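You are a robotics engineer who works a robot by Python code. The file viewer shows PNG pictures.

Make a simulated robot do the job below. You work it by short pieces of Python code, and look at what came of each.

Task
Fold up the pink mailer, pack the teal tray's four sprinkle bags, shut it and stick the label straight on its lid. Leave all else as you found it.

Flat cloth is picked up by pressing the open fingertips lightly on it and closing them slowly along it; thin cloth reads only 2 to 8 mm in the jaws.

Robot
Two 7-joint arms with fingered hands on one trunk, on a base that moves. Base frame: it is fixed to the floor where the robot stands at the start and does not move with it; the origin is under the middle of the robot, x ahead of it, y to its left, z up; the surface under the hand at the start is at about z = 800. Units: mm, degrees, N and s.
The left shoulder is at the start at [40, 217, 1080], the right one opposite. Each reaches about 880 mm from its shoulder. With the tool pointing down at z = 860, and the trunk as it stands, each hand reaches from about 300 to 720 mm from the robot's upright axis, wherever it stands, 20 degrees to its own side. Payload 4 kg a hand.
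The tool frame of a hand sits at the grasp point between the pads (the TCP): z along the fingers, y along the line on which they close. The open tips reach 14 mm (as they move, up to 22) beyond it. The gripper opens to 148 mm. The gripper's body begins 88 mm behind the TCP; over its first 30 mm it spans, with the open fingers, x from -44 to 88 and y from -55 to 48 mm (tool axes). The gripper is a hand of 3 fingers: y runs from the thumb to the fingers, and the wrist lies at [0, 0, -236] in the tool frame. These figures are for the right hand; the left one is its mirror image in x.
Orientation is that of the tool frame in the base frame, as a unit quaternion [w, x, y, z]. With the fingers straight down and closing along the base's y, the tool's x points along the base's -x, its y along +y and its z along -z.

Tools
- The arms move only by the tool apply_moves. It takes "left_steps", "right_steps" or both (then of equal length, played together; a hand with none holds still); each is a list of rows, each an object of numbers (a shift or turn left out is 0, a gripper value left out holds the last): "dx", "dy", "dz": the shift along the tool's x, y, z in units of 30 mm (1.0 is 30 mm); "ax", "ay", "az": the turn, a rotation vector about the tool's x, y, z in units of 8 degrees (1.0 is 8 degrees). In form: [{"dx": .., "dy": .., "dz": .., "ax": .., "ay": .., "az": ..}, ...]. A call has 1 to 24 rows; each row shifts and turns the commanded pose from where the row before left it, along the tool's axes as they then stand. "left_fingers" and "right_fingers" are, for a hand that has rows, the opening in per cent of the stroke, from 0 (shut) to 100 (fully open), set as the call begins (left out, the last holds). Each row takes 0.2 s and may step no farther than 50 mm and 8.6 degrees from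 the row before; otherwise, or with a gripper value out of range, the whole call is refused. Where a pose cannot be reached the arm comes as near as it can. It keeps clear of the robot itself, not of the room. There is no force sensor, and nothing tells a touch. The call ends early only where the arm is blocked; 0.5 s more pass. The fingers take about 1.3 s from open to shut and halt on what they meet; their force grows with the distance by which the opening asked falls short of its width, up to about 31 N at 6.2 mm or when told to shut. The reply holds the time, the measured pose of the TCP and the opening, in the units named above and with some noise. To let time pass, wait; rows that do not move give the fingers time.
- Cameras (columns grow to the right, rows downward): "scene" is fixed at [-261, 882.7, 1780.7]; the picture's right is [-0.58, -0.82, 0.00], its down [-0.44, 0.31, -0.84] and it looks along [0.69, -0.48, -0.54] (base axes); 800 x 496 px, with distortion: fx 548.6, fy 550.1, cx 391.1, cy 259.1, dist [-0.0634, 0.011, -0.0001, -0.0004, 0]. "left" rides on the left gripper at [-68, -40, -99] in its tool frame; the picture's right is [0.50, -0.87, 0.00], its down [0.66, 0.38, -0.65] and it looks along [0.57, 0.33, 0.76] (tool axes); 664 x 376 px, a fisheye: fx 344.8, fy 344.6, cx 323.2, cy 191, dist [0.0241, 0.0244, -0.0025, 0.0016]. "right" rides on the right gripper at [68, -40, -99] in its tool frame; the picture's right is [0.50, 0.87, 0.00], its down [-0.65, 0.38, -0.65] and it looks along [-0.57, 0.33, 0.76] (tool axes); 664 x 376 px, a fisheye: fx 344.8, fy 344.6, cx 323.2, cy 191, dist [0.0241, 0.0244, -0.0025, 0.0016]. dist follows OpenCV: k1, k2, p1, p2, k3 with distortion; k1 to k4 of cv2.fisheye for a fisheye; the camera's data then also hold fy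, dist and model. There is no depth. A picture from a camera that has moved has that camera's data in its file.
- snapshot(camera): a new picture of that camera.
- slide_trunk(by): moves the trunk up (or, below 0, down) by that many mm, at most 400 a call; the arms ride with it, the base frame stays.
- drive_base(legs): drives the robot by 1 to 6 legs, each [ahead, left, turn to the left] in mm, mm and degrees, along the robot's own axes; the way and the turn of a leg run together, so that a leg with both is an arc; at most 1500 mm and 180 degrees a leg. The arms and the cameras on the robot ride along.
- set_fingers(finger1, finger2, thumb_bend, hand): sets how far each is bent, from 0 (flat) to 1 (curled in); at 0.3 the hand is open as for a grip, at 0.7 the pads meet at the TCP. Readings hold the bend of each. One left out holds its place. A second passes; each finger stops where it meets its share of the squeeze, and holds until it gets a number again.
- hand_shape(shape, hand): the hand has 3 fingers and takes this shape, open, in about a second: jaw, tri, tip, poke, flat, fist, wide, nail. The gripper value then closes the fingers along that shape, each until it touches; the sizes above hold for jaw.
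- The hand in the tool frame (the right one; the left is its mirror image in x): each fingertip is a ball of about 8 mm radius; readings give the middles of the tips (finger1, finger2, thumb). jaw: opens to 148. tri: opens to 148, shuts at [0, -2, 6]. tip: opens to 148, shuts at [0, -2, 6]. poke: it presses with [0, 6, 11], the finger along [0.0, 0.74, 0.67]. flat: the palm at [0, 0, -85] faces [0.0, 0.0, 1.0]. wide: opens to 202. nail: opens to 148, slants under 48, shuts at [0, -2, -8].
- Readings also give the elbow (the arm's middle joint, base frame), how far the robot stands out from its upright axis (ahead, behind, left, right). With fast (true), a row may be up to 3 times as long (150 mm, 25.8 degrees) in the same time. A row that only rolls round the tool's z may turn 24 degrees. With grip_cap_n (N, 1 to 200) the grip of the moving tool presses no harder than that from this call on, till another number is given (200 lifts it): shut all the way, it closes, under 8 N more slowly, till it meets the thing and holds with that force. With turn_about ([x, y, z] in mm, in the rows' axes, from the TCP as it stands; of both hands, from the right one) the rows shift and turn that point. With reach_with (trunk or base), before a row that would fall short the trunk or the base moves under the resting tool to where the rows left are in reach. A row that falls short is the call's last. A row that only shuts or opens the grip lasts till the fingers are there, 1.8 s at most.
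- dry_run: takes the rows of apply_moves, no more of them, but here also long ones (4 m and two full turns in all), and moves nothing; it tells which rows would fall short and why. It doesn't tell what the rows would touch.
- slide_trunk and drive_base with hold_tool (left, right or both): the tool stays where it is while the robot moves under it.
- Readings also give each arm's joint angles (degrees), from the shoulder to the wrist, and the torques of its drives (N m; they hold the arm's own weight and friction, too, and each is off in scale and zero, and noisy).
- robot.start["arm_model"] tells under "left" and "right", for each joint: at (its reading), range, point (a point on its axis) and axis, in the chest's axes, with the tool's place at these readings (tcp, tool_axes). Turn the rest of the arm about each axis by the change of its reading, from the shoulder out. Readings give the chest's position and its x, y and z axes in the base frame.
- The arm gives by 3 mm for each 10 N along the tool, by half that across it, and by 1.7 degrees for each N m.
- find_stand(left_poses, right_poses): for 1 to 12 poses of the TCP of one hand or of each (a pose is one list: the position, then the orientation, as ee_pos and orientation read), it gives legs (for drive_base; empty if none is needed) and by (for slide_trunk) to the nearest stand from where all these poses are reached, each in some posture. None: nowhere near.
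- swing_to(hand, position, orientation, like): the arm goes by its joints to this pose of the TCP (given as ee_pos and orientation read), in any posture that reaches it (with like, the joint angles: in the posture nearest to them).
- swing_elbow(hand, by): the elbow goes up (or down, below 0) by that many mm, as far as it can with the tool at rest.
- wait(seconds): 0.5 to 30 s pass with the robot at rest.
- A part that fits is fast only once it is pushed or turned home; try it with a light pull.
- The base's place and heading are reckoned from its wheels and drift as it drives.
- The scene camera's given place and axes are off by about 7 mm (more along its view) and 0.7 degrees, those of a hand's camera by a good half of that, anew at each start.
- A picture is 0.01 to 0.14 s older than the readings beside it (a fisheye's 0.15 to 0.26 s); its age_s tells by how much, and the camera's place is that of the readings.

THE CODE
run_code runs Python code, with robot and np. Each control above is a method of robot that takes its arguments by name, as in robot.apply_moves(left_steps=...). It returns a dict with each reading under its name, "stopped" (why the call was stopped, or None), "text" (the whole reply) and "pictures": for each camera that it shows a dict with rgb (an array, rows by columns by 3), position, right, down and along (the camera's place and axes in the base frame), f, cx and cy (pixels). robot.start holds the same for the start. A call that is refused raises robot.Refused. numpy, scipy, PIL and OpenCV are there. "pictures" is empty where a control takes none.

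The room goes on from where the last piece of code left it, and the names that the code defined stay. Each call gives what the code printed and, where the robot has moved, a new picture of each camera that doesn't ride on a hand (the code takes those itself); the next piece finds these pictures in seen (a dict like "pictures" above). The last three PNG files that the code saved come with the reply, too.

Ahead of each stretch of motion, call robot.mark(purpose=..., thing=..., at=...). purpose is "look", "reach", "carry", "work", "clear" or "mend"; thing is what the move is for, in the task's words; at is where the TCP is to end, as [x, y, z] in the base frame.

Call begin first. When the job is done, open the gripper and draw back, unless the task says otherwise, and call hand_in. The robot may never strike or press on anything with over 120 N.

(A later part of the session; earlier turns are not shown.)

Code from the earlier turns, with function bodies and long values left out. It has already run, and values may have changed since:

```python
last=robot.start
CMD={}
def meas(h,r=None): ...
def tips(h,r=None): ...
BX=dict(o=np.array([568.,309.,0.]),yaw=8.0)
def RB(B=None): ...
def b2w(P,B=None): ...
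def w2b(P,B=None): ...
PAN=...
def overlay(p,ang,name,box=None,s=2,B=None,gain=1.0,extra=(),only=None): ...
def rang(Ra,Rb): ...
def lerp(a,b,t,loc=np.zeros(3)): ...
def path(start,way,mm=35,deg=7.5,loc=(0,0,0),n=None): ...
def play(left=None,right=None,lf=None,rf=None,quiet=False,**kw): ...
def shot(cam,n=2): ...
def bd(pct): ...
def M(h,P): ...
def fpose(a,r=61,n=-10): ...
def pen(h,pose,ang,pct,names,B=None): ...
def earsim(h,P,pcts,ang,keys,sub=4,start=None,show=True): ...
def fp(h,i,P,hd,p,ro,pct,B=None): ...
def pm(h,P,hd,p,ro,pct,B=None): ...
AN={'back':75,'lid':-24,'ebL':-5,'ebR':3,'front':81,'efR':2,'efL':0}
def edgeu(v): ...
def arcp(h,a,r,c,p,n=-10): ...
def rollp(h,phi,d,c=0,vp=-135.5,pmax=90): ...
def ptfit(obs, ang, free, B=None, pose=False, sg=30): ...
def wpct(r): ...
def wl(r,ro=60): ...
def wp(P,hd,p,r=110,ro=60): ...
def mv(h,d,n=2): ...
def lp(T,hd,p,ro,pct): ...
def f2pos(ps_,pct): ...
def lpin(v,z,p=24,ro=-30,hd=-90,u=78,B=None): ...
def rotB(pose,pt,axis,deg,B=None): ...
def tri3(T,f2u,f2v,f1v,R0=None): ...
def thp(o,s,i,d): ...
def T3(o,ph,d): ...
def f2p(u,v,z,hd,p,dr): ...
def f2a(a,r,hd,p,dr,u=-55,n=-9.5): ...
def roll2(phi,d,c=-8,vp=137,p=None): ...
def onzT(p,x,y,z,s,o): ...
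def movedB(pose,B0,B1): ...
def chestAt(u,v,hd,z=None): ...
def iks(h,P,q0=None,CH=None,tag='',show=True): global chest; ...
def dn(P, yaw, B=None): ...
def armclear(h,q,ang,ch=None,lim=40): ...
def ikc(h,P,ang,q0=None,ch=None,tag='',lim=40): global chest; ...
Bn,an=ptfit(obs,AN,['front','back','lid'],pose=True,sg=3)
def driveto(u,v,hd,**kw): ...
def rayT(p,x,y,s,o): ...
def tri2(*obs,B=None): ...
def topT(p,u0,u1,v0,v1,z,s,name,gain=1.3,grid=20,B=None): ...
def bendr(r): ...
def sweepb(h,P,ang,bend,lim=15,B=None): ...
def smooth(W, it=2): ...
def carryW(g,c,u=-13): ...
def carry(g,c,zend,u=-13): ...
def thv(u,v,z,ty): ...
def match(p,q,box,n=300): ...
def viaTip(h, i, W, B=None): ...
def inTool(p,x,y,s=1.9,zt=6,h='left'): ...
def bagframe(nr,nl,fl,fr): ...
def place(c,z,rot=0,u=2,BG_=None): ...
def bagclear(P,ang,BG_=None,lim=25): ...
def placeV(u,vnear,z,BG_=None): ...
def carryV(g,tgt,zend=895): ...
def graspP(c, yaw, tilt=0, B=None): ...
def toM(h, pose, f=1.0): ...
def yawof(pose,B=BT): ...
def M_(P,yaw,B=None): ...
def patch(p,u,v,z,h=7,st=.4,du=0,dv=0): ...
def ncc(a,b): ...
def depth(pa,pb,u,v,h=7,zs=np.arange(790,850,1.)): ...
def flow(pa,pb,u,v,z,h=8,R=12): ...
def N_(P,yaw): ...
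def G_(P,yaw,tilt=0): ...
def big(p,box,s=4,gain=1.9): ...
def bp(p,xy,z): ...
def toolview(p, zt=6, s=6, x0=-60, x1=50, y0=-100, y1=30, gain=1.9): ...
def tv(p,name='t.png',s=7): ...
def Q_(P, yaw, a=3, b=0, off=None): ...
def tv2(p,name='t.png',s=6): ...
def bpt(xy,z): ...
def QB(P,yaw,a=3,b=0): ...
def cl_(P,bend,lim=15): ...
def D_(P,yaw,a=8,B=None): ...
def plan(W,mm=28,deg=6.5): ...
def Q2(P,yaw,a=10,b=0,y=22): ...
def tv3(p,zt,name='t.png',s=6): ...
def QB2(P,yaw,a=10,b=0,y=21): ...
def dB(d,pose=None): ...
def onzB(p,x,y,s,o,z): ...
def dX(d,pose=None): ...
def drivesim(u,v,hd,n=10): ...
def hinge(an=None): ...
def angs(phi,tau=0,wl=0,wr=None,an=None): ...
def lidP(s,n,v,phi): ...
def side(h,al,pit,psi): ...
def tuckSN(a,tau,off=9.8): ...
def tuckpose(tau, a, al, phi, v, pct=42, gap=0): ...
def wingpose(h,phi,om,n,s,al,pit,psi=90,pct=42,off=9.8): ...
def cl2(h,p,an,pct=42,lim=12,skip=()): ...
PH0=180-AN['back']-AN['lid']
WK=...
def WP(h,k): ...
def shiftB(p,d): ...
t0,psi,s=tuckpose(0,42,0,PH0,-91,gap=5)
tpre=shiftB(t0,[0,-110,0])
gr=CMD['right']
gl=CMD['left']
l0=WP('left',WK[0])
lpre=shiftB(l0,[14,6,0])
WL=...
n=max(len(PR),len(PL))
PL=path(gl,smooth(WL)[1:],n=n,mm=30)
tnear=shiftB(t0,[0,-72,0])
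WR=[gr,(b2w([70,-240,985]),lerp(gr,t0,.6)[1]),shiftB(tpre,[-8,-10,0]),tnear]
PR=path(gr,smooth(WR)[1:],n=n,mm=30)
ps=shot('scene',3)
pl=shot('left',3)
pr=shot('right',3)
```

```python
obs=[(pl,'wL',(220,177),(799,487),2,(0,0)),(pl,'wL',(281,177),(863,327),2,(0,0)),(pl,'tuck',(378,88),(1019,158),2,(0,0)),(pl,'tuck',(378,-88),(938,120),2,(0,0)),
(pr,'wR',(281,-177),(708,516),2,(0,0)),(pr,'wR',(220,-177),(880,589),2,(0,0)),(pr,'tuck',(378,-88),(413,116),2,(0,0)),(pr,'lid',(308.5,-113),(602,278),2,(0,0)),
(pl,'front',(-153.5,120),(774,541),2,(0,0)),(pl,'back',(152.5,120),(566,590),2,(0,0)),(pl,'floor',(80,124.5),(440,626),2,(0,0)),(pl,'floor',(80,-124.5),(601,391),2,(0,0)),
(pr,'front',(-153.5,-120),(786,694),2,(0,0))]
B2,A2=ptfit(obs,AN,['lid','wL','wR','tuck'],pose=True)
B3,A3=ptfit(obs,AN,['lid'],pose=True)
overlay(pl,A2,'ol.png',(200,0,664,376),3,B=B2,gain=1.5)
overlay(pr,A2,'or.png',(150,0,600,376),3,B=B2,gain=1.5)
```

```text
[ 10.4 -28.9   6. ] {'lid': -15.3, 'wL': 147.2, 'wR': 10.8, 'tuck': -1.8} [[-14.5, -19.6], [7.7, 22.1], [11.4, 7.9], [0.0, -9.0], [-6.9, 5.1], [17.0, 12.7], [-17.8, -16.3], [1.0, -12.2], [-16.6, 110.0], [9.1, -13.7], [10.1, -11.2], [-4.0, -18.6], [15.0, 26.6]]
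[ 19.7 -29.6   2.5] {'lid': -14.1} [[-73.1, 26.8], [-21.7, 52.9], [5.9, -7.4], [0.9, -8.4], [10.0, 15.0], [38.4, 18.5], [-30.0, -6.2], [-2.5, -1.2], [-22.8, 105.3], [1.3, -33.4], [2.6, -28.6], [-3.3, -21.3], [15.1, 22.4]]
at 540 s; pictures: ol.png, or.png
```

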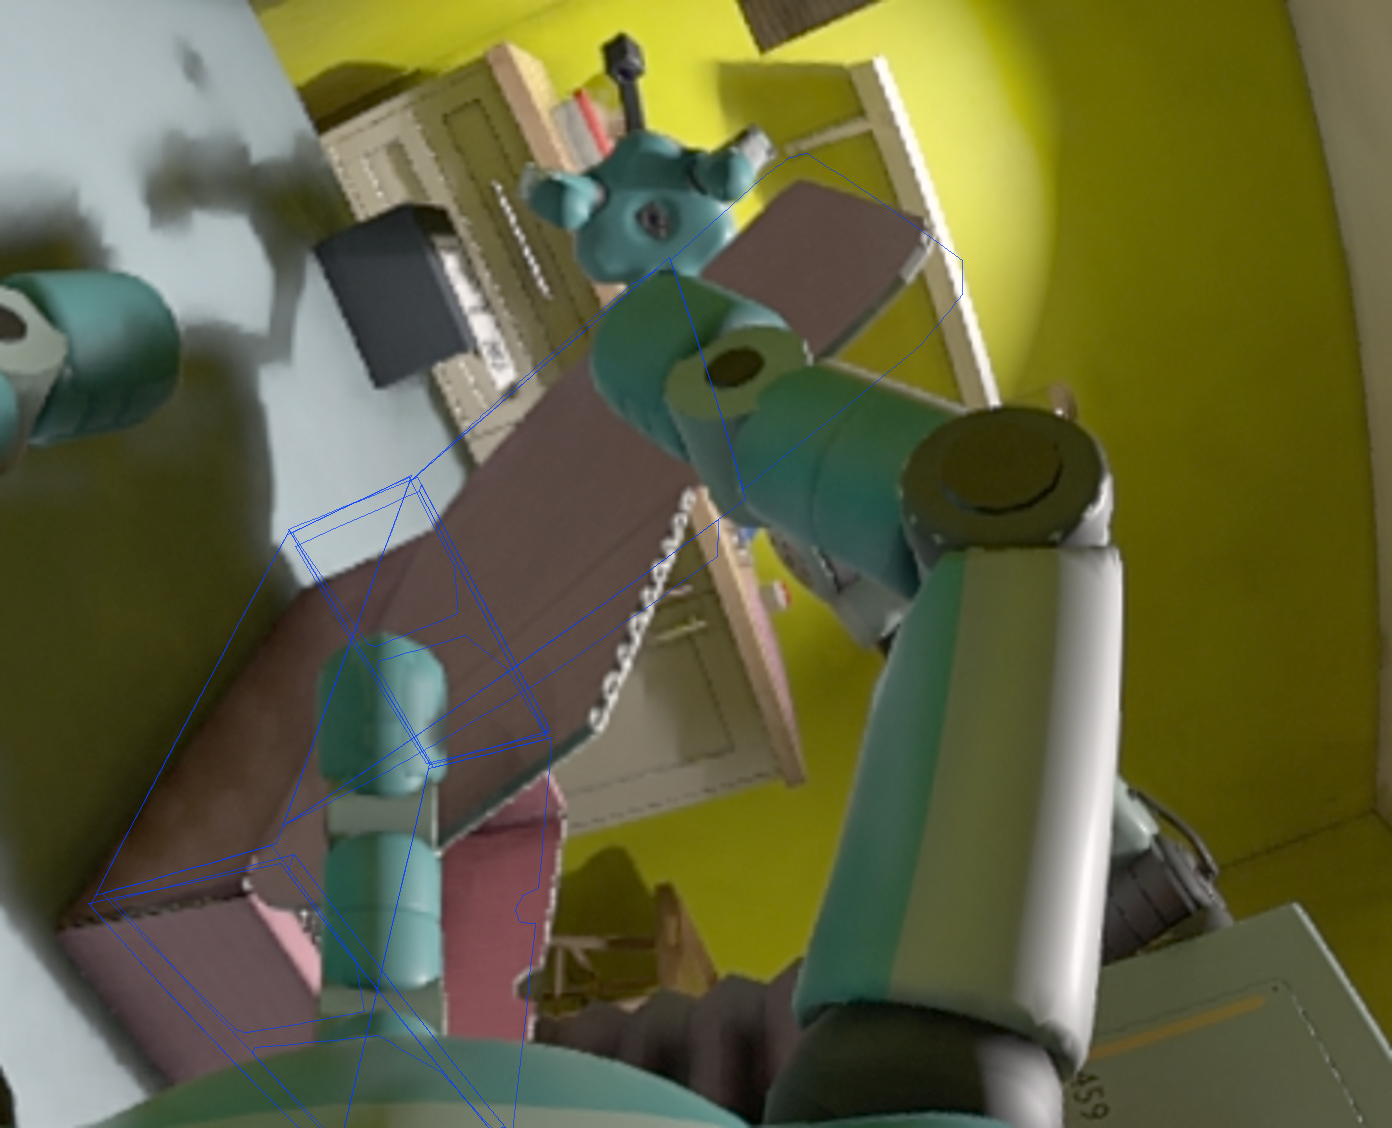

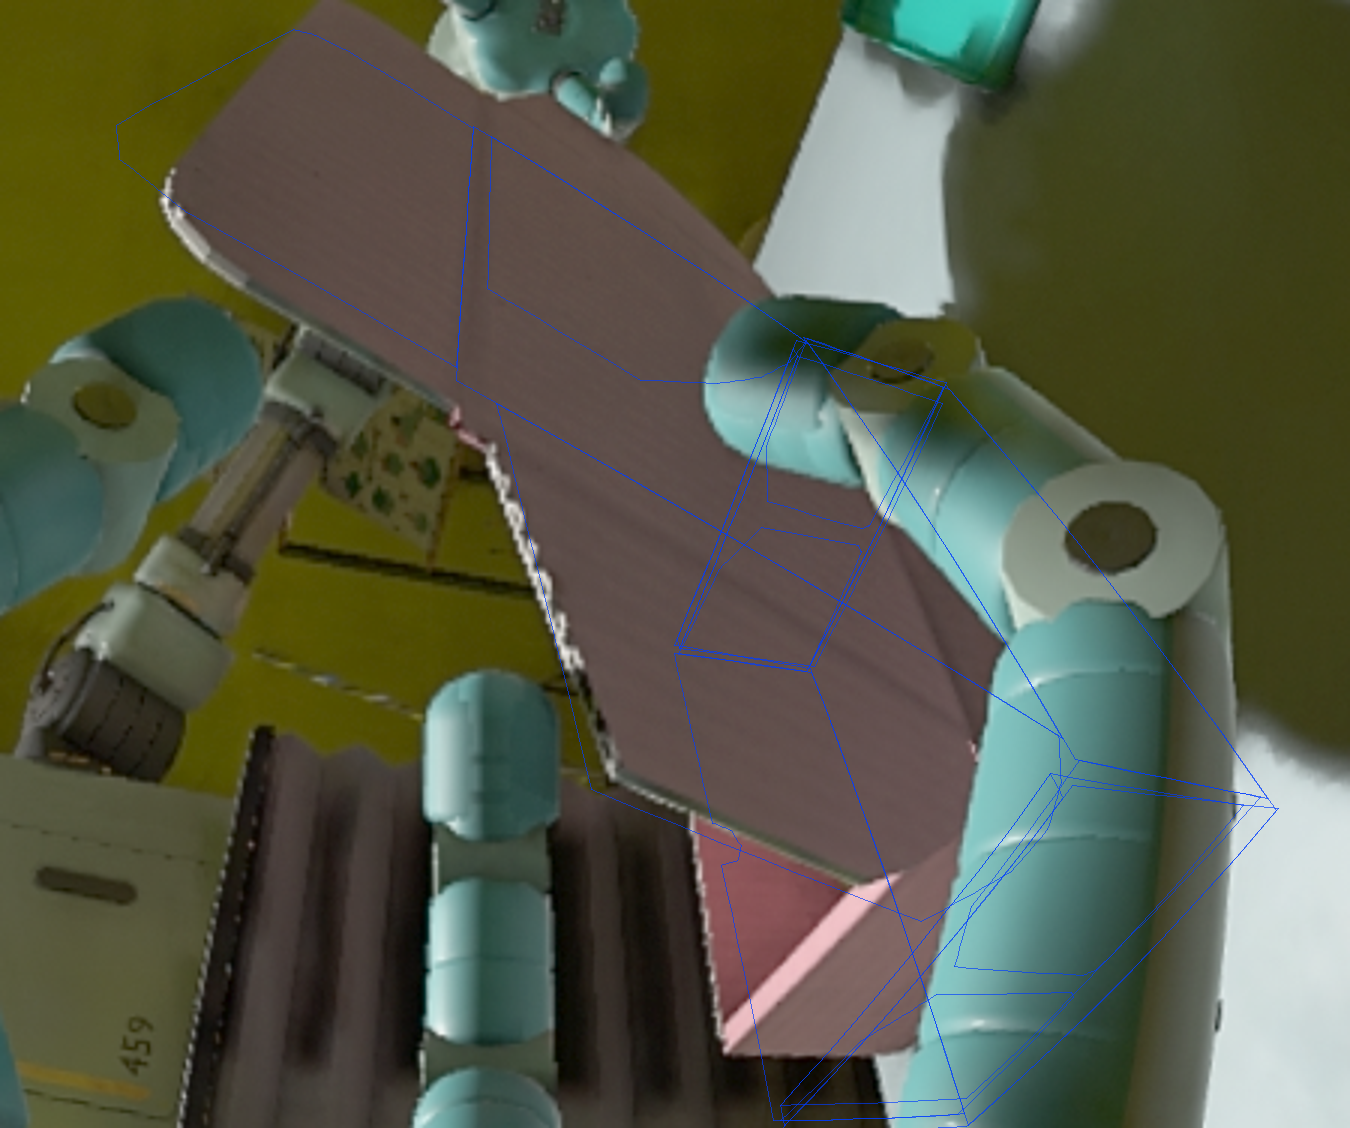

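```python
obs=[(pl,'wL',(220,177),(799,487),2,(0,0)),(pl,'wL',(281,177),(863,327),2,(0,0)),(pl,'tuck',(378,88),(1019,152),2,(0,0)),(pl,'tuck',(378,-88),(938,120),2,(0,0)),
(pr,'wR',(281,-177),(708,516),2,(0,0)),(pr,'wR',(220,-177),(880,589),2,(0,0)),(pr,'tuck',(378,-88),(413,116),2,(0,0)),(pr,'lid',(308.5,-113),(602,274),2,(0,0)),
(pl,'front',(-153.5,-120),(774,541),2,(0,0)),(pl,'back',(152.5,120),(566,590),2,(0,0)),(pl,'floor',(80,124.5),(440,622),2,(0,0)),(pl,'floor',(80,-124.5),(601,391),2,(0,0)),
(pr,'front',(-153.5,-120),(786,694),2,(0,0))]
B2,A2=ptfit(obs,AN,['lid','wL','wR','tuck'],pose=True)
B3,A3=ptfit(obs,AN,['lid'],pose=True)
overlay(pl,A2,'ol.png',(200,0,664,376),3,B=B2,gain=1.5)
overlay(pr,A2,'or.png',(150,0,600,376),3,B=B2,gain=1.5)
overlay(ps,A2,'os.png',(240,215,480,415),5,B=B2)
```

```text
[-1.5  0.7 -1.1] {'lid': -21.0, 'wL': 147.9, 'wR': 1.9, 'tuck': 5.9} [[-17.8, -11.8], [2.9, 21.2], [3.1, -2.5], [0.5, 1.1], [1.2, 0.2], [1.7, 5.5], [-4.8, -2.7], [8.7, -1.6], [1.1, 3.2], [-0.8, -1.6], [-2.1, 2.1], [0.5, 2.1], [-0.6, 1.5]]
[ 11.  -12.   -1.1] {'lid': -16.9} [[-83.6, 31.9], [-32.0, 50.0], [1.0, -11.7], [0.3, -4.1], [1.4, 15.4], [15.4, 16.3], [-18.2, -3.5], [0.2, 6.1], [-1.2, -7.9], [-3.1, -23.2], [-3.2, -17.1], [-0.9, -8.7], [5.6, 7.7]]
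at 540 s; pictures: ol.png, or.png, os.png
```

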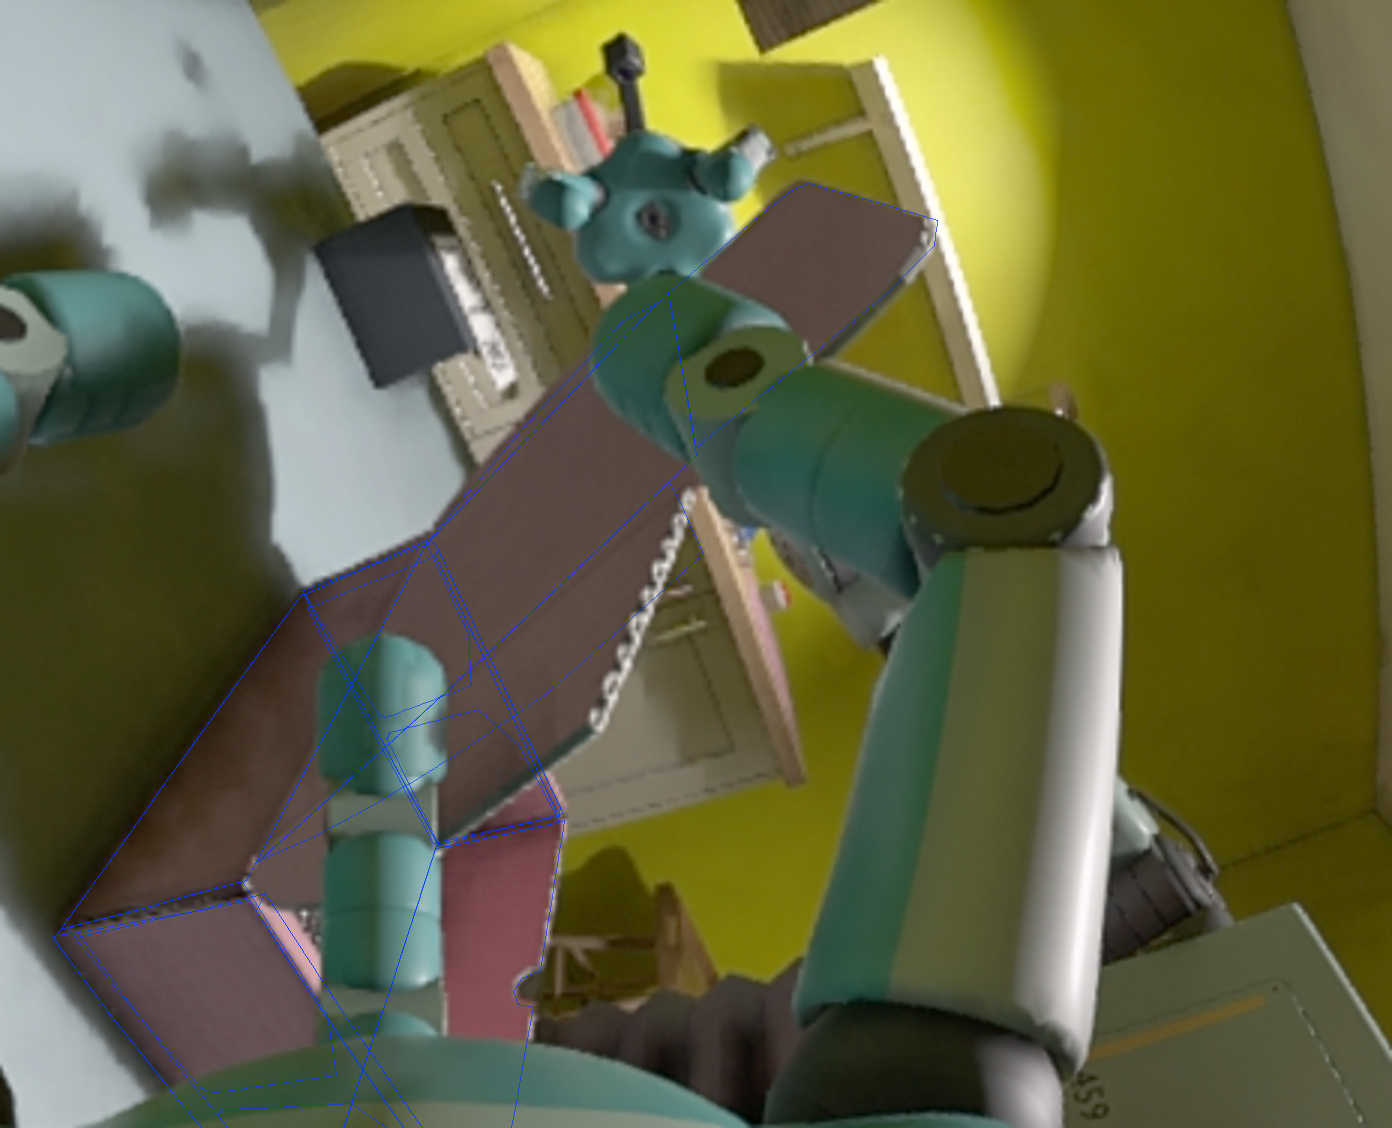

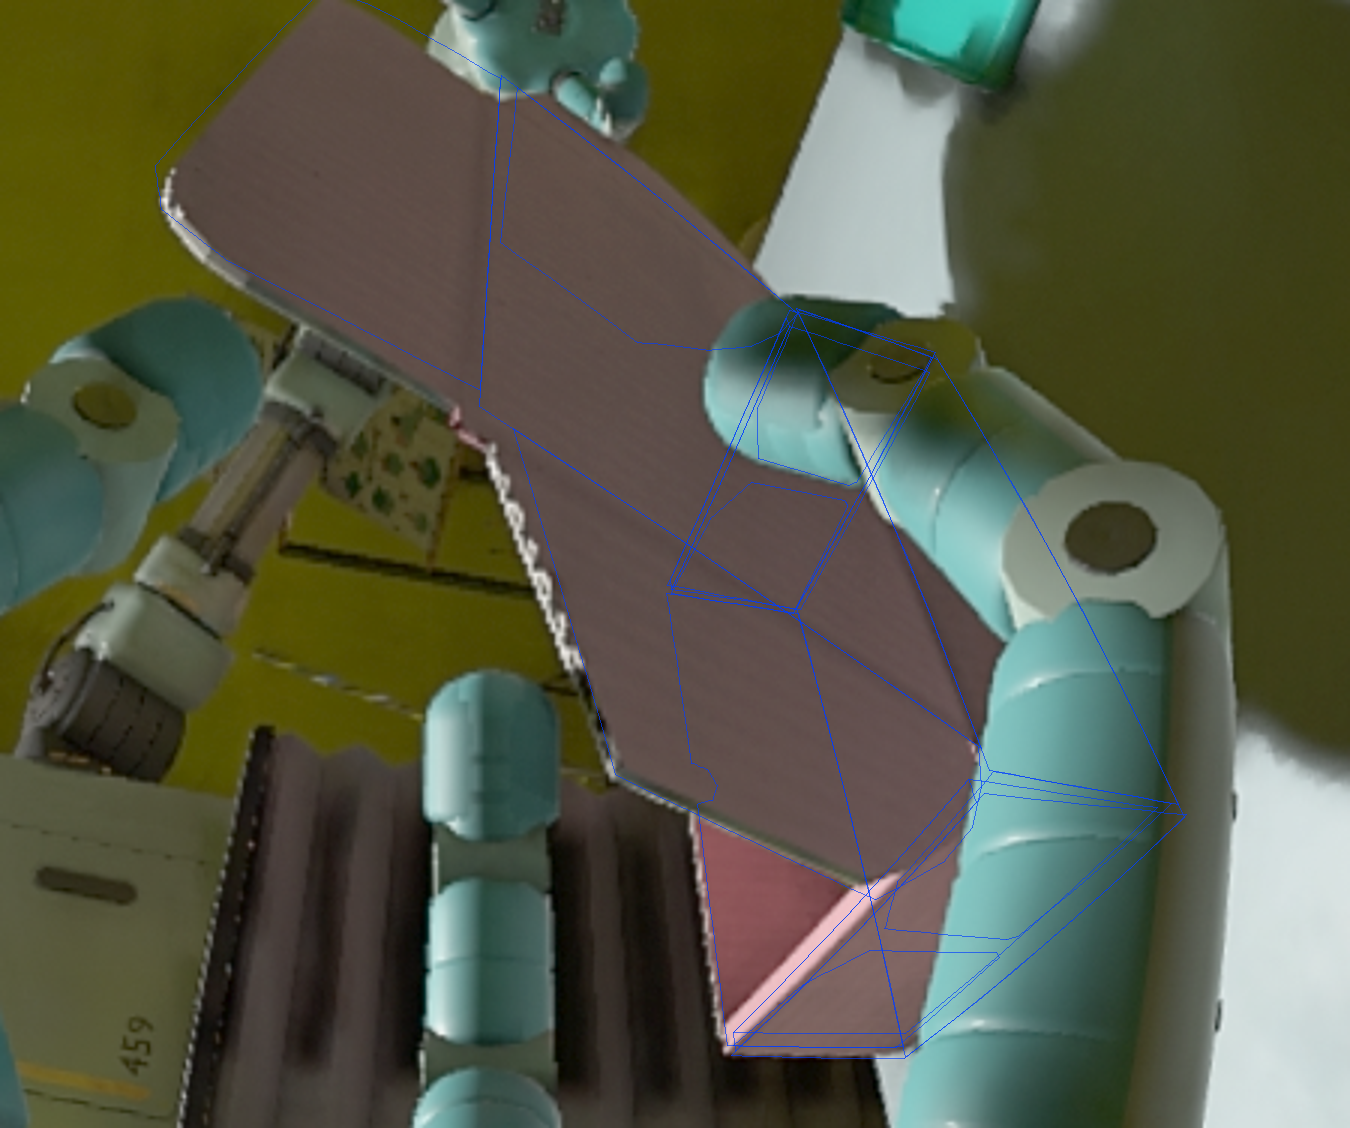

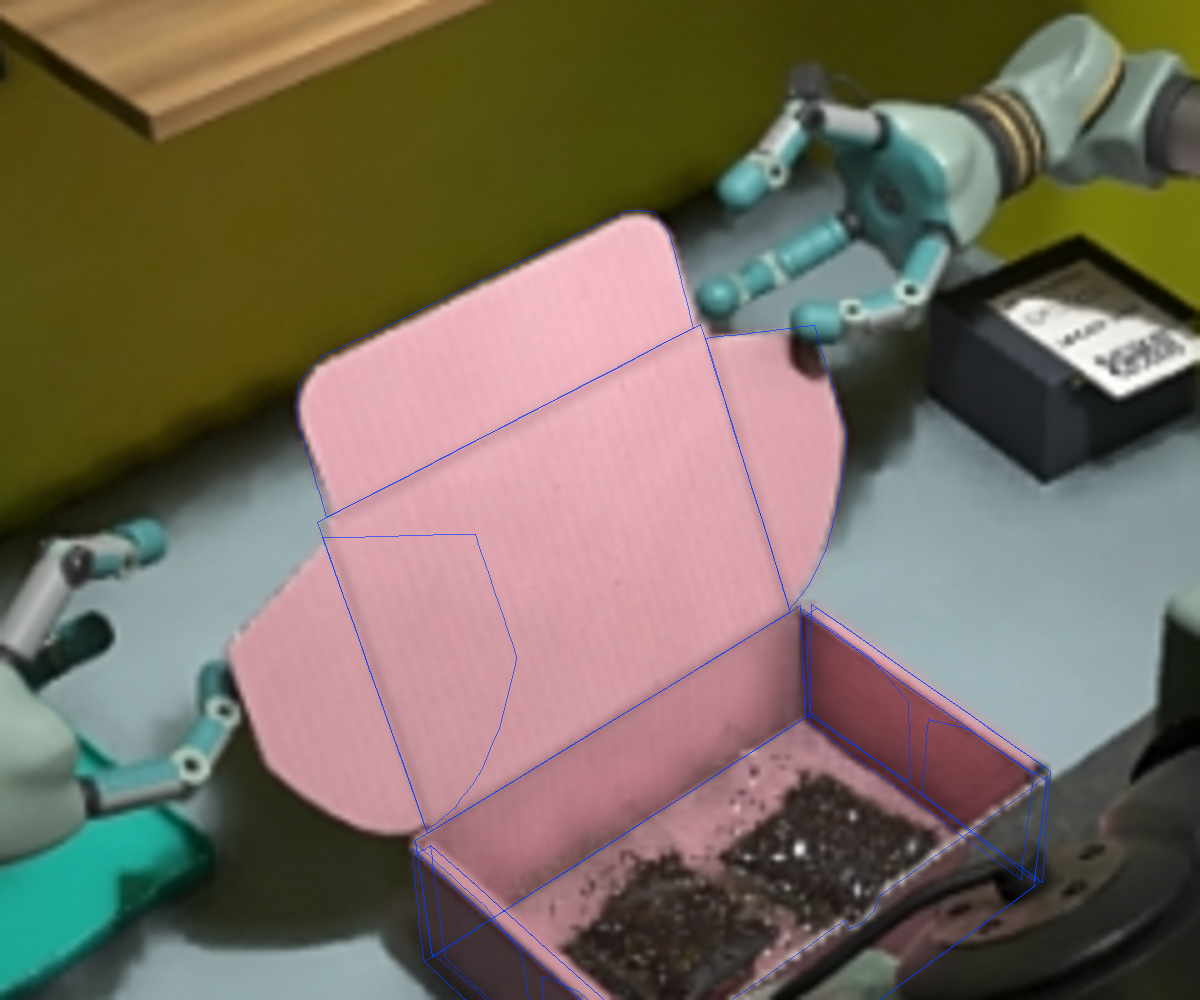

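```python
obs[0]=(pl,'wL',(281,177),(799,487),2,(0,0));obs.pop(1)
obs.append((pr,'wR',(301,-113),(627,298),2,(0,0)))
B2,A2=ptfit(obs,AN,['lid','wL','wR','tuck'],pose=True)
B3,A3=ptfit(obs,AN,['lid'],pose=True)
overlay(pl,A3,'ol.png',(200,0,664,376),3,B=B3,gain=1.5)
overlay(pr,A3,'or.png',(150,0,600,376),3,B=B3,gain=1.5)
overlay(ps,A3,'os.png',(240,215,480,415),5,B=B3)
```

```text
[-1.5  0.9 -0.7] {'lid': -18.7, 'wL': -1.7, 'wR': -0.6, 'tuck': -1.5} [[-0.0, 0.0], [4.3, -1.6], [0.7, 0.5], [-1.7, -0.9], [2.6, 2.6], [-4.4, -4.8], [2.2, 3.9], [0.9, 2.6], [-0.6, -0.2], [-1.9, 3.3], [0.1, 1.8], [-0.3, 1.5], [1.3, -1.2]]
[-1.4  1.1 -0.9] {'lid': -19.1} [[1.1, 0.4], [4.3, -1.8], [0.8, 0.7], [-1.6, -0.4], [2.0, 3.3], [-4.7, -4.1], [3.3, 2.9], [0.9, 2.9], [-0.9, -0.6], [-2.2, 3.0], [0.2, 2.0], [-0.4, 1.2], [2.4, -2.1]]
at 540 s; pictures: ol.png, or.png, os.png
```

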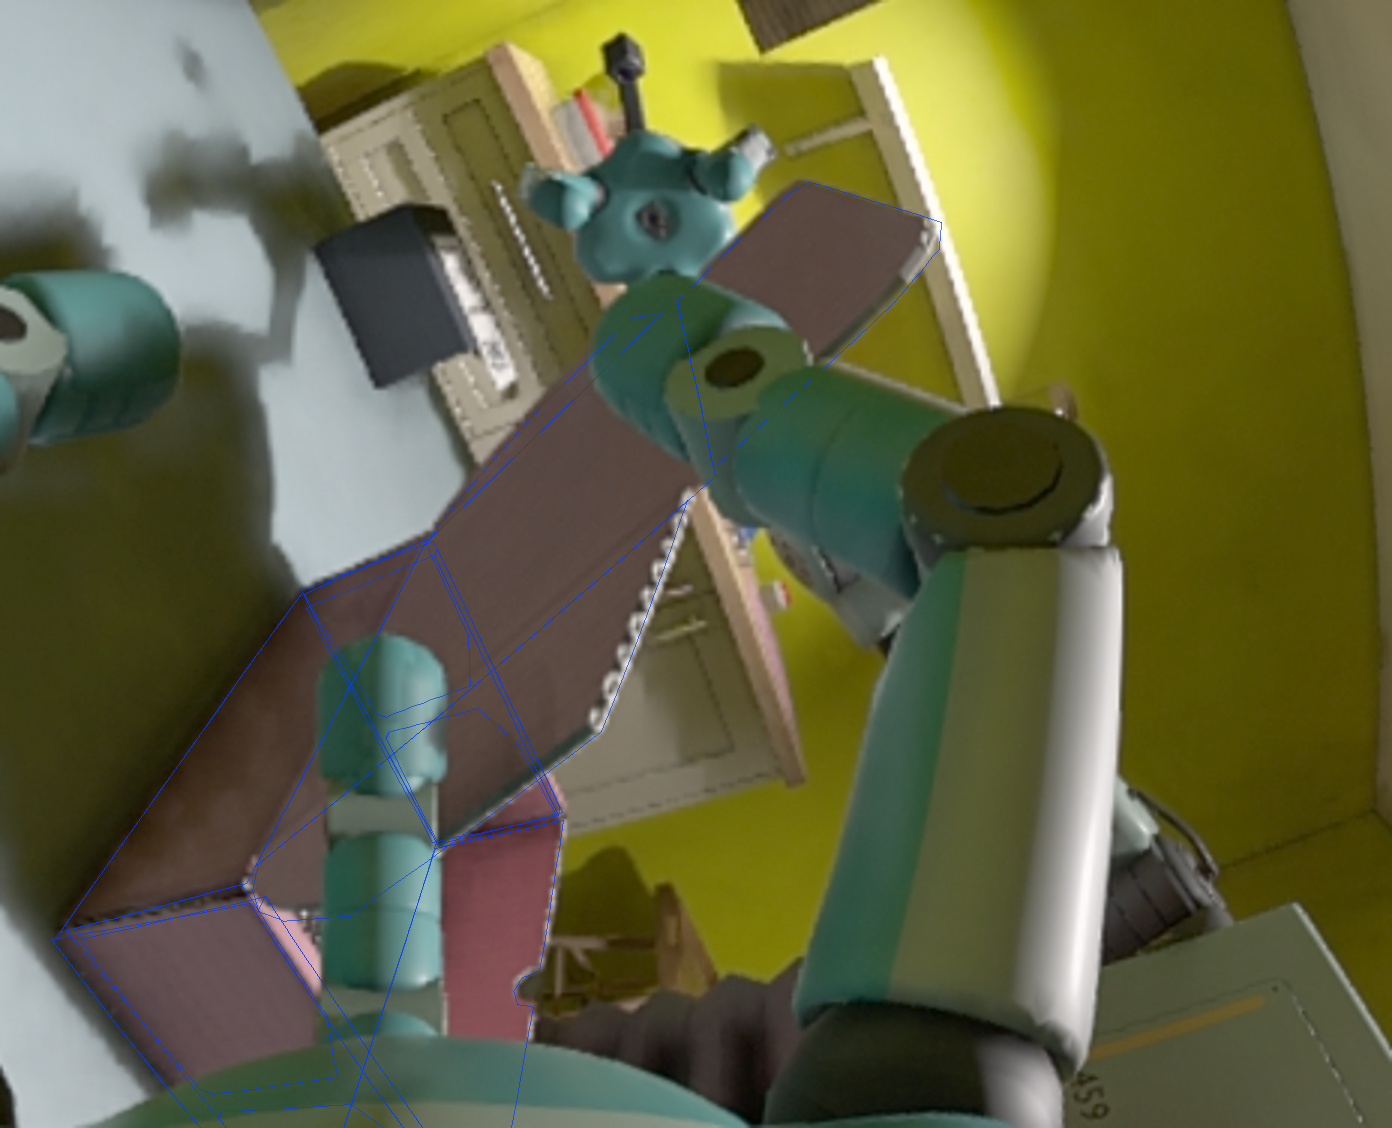

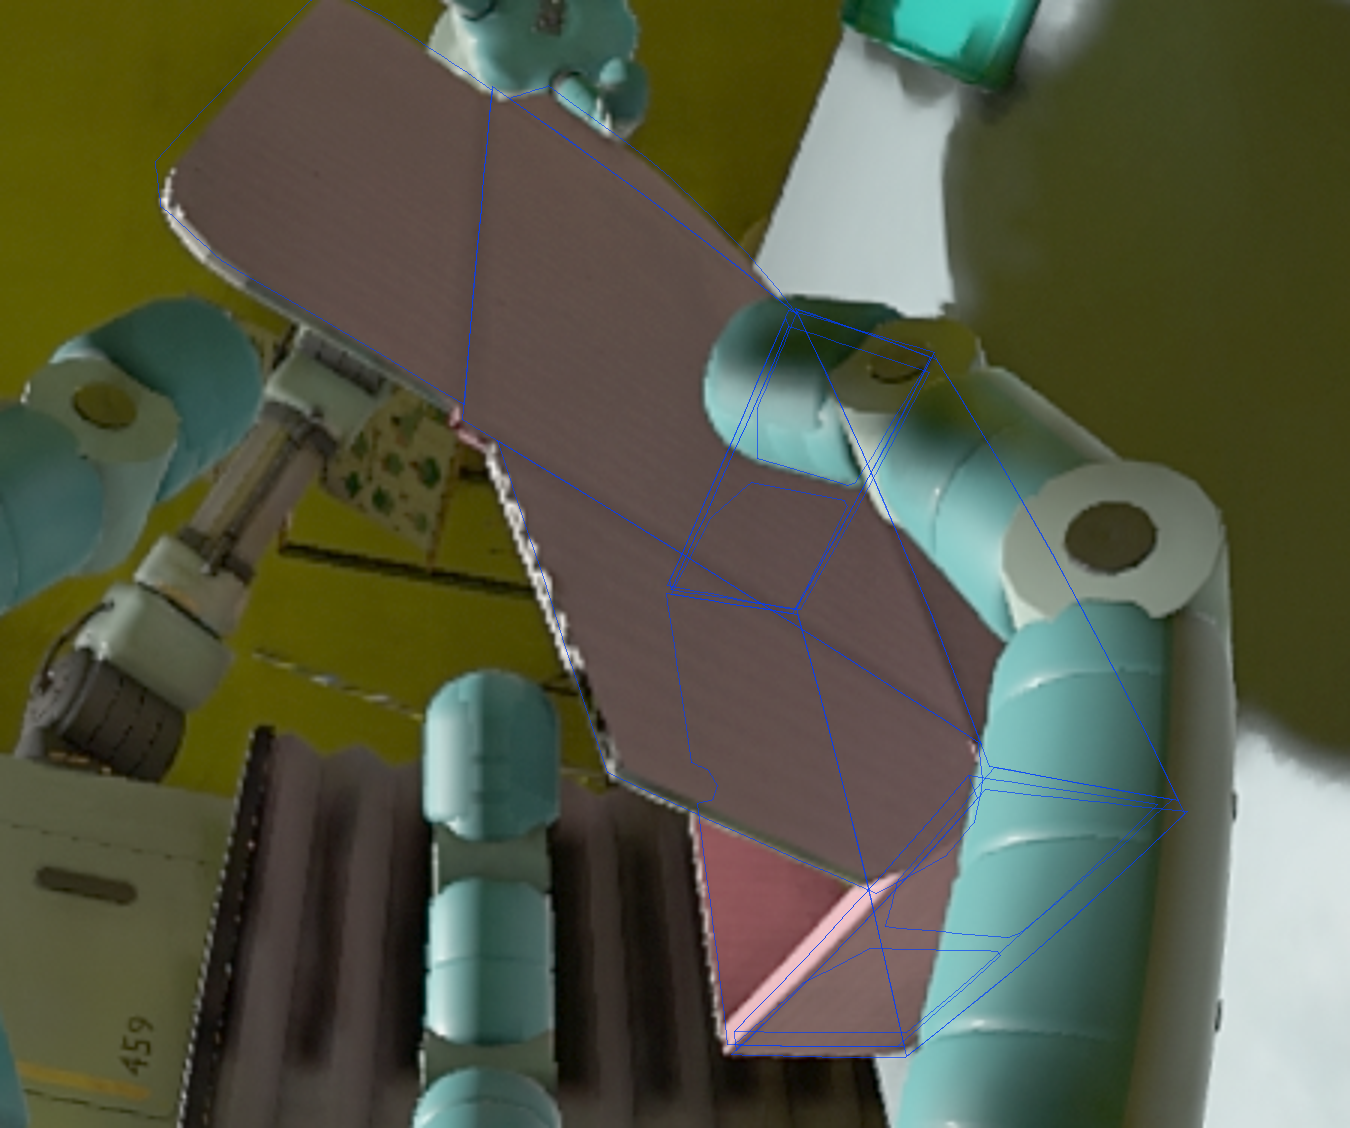

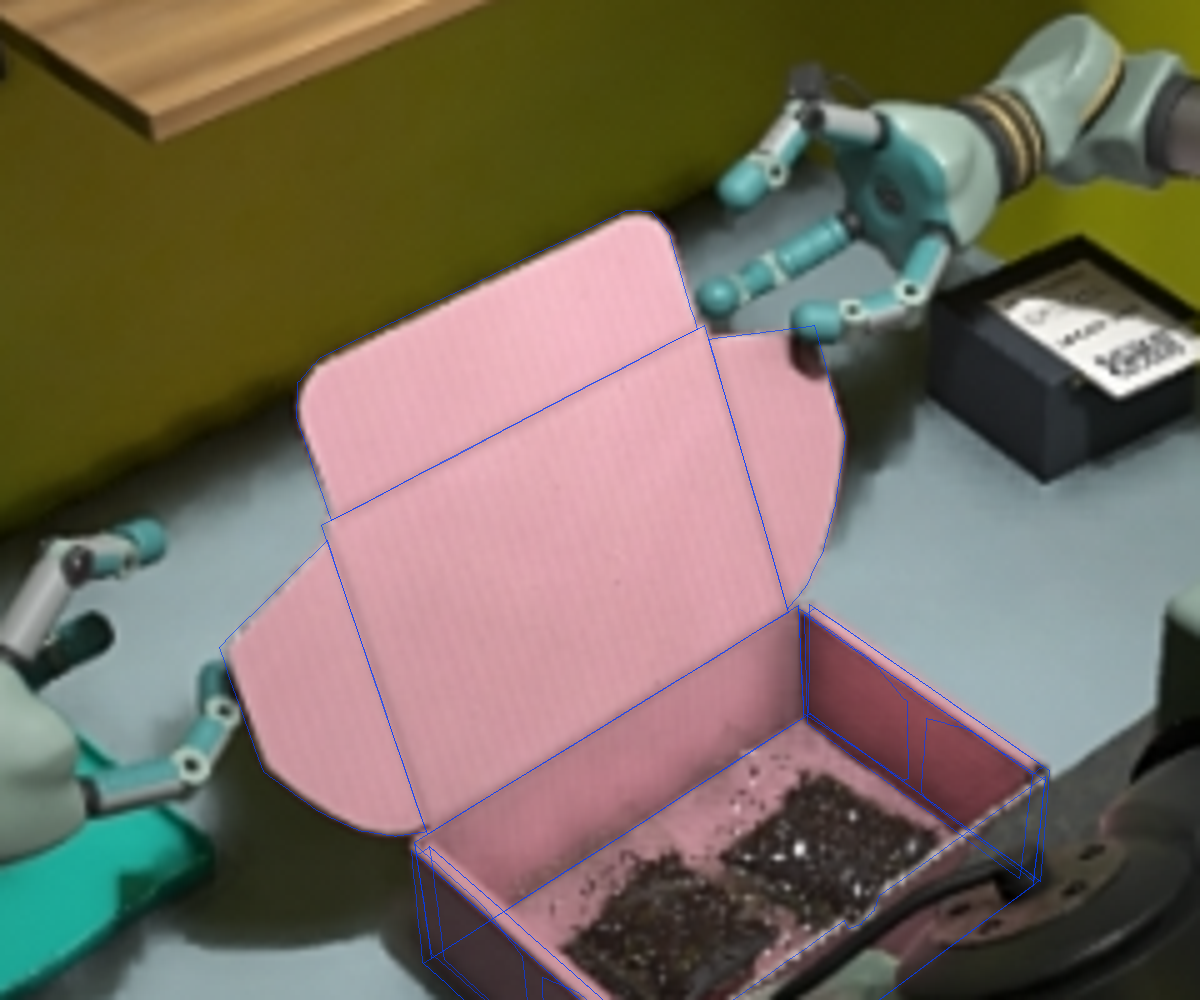

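```python
BX.update(B3);AN['lid']=float(A3['lid']);PH0=180-AN['back']-AN['lid'];print(PH0,hinge())
t0=tuckpose(0,42,0,PH0,-91,gap=5)[0]
print(w2b(t0[0]),w2b(CMD['right'][0]),rang(t0[1],CMD['right'][1]))
print(tips('right'),tips('left'))
print(cl2('right',meas('right'),AN,lim=20),cl2('left',meas('left'),AN,lim=20))
TP=[tuckpose(tau,42+tau/105*13,tau/105*16,PH0,-91) for tau in np.linspace(0,105,16)]
for tau,(p,psi,s) in zip(np.linspace(0,105,16),TP):
    print(round(tau),w2b(p[0]).round(),round(psi),round(s),cl2('right',p,angs(PH0,tau),lim=5))
Pin=path(CMD['right'],[t0],mm=25)
for p in Pin:print(cl2('right',p,AN,lim=8))
ikc('right',Pin+[a[0] for a in TP],AN)
```

```text
112.69619439815887 [ 84.5   0.  873.2]
[ 162.1  -97.  1013.1] [ 160.2 -167.7 1016.1] 2.506409768775072
[[ 705.9  218.1  987.4]
 [ 641.4  208.8 1007. ]
 [ 690.6  216.8 1053. ]] [[ 677.9  576.6  960.8]
 [ 618.8  545.5  962.2]
 [ 650.9  556.2 1019.1]]
{'f21~wR': 19, 'f22~wR': 7, 'f2T~wR': 6} {'f21~wL': 8, 'f22~wL': 4, 'f2T~wL': 15}
0 [ 163.  -97. 1014.] 80 133 {'f22~lid': 2, 'f2T~lid': 1, 'th1~tuck': 4, 'th2~tuck': -3, 'thT~tuck': 1, 'f20~wR': 1}
7 [ 162.  -97. 1017.] 85 134 {'f22~lid': 1, 'f2T~lid': 1, 'th1~tuck': 4, 'th2~tuck': -3, 'thT~tuck': 1, 'f20~wR': 2}
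14 [ 161.  -98. 1020.] 90 134 {'f22~lid': 1, 'f2T~lid': 1, 'th1~tuck': 5, 'th2~tuck': -3, 'thT~tuck': 1, 'f20~wR': 3}
21 [ 159.  -98. 1022.] 95 134 {'f22~lid': 1, 'f2T~lid': 1, 'th2~tuck': -3, 'thT~tuck': 1, 'f20~wR': 4}
28 [ 156.  -98. 1025.] 100 133 {'f22~lid': 1, 'f2T~lid': 1, 'th2~tuck': -3, 'thT~tuck': 1}
35 [ 154.  -99. 1027.] 105 132 {'f22~lid': 1, 'f2T~lid': 1, 'th2~tuck': -3, 'thT~tuck': 1}
42 [ 151.  -99. 1028.] 110 132 {'f22~lid': 1, 'f2T~lid': 1, 'th2~tuck': -3, 'thT~tuck': 1, 'f22~wR': 5}
49 [ 147.  -99. 1029.] 114 130 {'f22~lid': 0, 'f2T~lid': 1, 'th2~tuck': -3, 'thT~tuck': 1, 'f21~wR': 4, 'f22~wR': 4}
56 [ 144. -100. 1029.] 119 129 {'f22~lid': 0, 'f2T~lid': 1, 'th2~tuck': -2, 'thT~tuck': 1, 'f21~wR': 4, 'f22~wR': 3}
63 [ 140. -100. 1029.] 124 127 {'f21~lid': 5, 'f22~lid': 0, 'f2T~lid': 1, 'th2~tuck': -2, 'thT~tuck': 1, 'f21~wR': 3, 'f22~wR': 3}
70 [ 137. -100. 1028.] 128 124 {'f21~lid': 4, 'f22~lid': 0, 'f2T~lid': 1, 'th2~tuck': -2, 'thT~tuck': 1, 'f21~wR': 3, 'f22~wR': 2}
77 [ 133. -101. 1026.] 132 121 {'f21~lid': 4, 'f22~lid': 0, 'f2T~lid': 1, 'th2~tuck': -1, 'thT~tuck': 1, 'f21~wR': 2, 'f22~wR': 2}
84 [ 129. -101. 1023.] 135 118 {'f21~lid': 4, 'f22~lid': 0, 'f2T~lid': 1, 'th2~tuck': -1, 'thT~tuck': 1, 'f21~wR': 2, 'f22~wR': 1}
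91 [ 126. -101. 1020.] 138 113 {'f21~lid': 5, 'f22~lid': 0, 'f2T~lid': 1, 'th2~tuck': -1, 'thT~tuck': 1, 'f21~wR': 2, 'f22~wR': 1}
98 [ 122. -102. 1015.] 140 108 {'f21~lid': 5, 'f22~lid': 0, 'f2T~lid': 1, 'th2~tuck': 0, 'thT~tuck': 1, 'f21~wR': 2, 'f22~wR': 1}
105 [ 119. -102. 1010.] 141 102 {'f12~lid': 4, 'f1T~lid': 4, 'f22~lid': 0, 'f2T~lid': 1, 'f12~tuck': 5, 'f1T~tuck': 4, 'th2~tuck': 0, 'thT~tuck': 1, 'f21~wR': 2, 'f22~wR': 1}
{'f2T~wR': 7}
{'f2T~lid': 7, 'th2~tuck': 8, 'thT~tuck': 6, 'f22~wR': 8, 'f2T~wR': 6}
{'f22~lid': 7, 'f2T~lid': 6, 'th1~tuck': 8, 'th2~tuck': 3, 'thT~tuck': 6, 'f20~wR': 6, 'palm~wR': 8}
 right 19 worst 0.0 marg 39 q4 55..93 [  31.   30.  -22.   93.  -83.   65. -133.] elb [-203. -408.  932.] {}
at 540 s; pictures: none, as the robot has not moved
```

```python
robot.mark(purpose='reach',thing='tuck flap of the pink mailer',at=[float(x) for x in t0[0]])
ok=play(right=Pin)
if ok:
    robot.mark(purpose='work',thing='tuck flap of the pink mailer',at=[float(x) for x in TP[-1][0][0]])
    ok=play(right=[a[0] for a in TP[1:8]])
ps=shot('scene',2);pr=shot('right',2);pl=shot('left',2)
an=angs(PH0,49)
overlay(ps,an,'os.png',(240,215,480,415),5)
overlay(pr,an,'or.png',(0,0,664,376),2,gain=1.5)
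overlay(pl,an,'ol.png',(0,0,664,376),2,gain=1.5)
print(last['right_bend'])
```

```text
right tcp_b [ 164.7  -97.1 1012.4] err [ 2.6 -0.1 -0.7] rot 0.4 q [61.7, 33.9, -64.8, 61.4, -45.4, 79.7, -98.5] open 62.8
Traceback (most recent call last):
  File "code306", line 5, in <module>
    ok=play(right=[a[0] for a in TP[1:8]])
Refused: row 1 steps farther than a row can; nothing moved
at 541 s; pictures: scene
```

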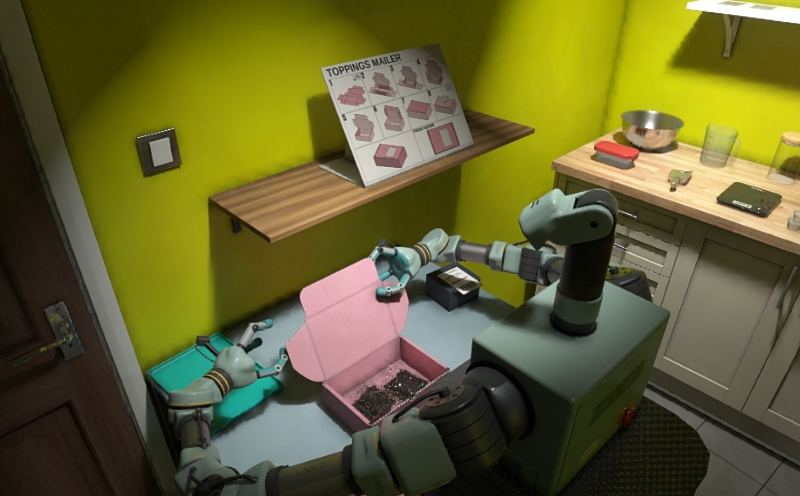

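```python
Pf=path(CMD['right'],[a[0] for a in TP[0:8]],mm=20,deg=6.5);print(len(Pf))
ok=play(right=Pf)
ps=shot('scene',2);pr=shot('right',2);pl=shot('left',2)
an=angs(PH0,49)
overlay(ps,an,'os.png',(240,215,480,415),5)
overlay(pr,an,'or.png',(0,0,664,376),2,gain=1.5)
overlay(pl,an,'ol.png',(0,0,664,376),2,gain=1.5)
print(last['right_bend'])
```

```text
7
right tcp_b [ 148.7  -99.7 1031.1] err [ 1.2 -0.2  2.2] rot 1.0 q [53.6, 39.2, -53.4, 78.7, -49.9, 63.4, -124.9] open 63.1
[0.53, 0.53, 0.53]
at 544 s; pictures: scene, os.png, or.png, ol.png
```

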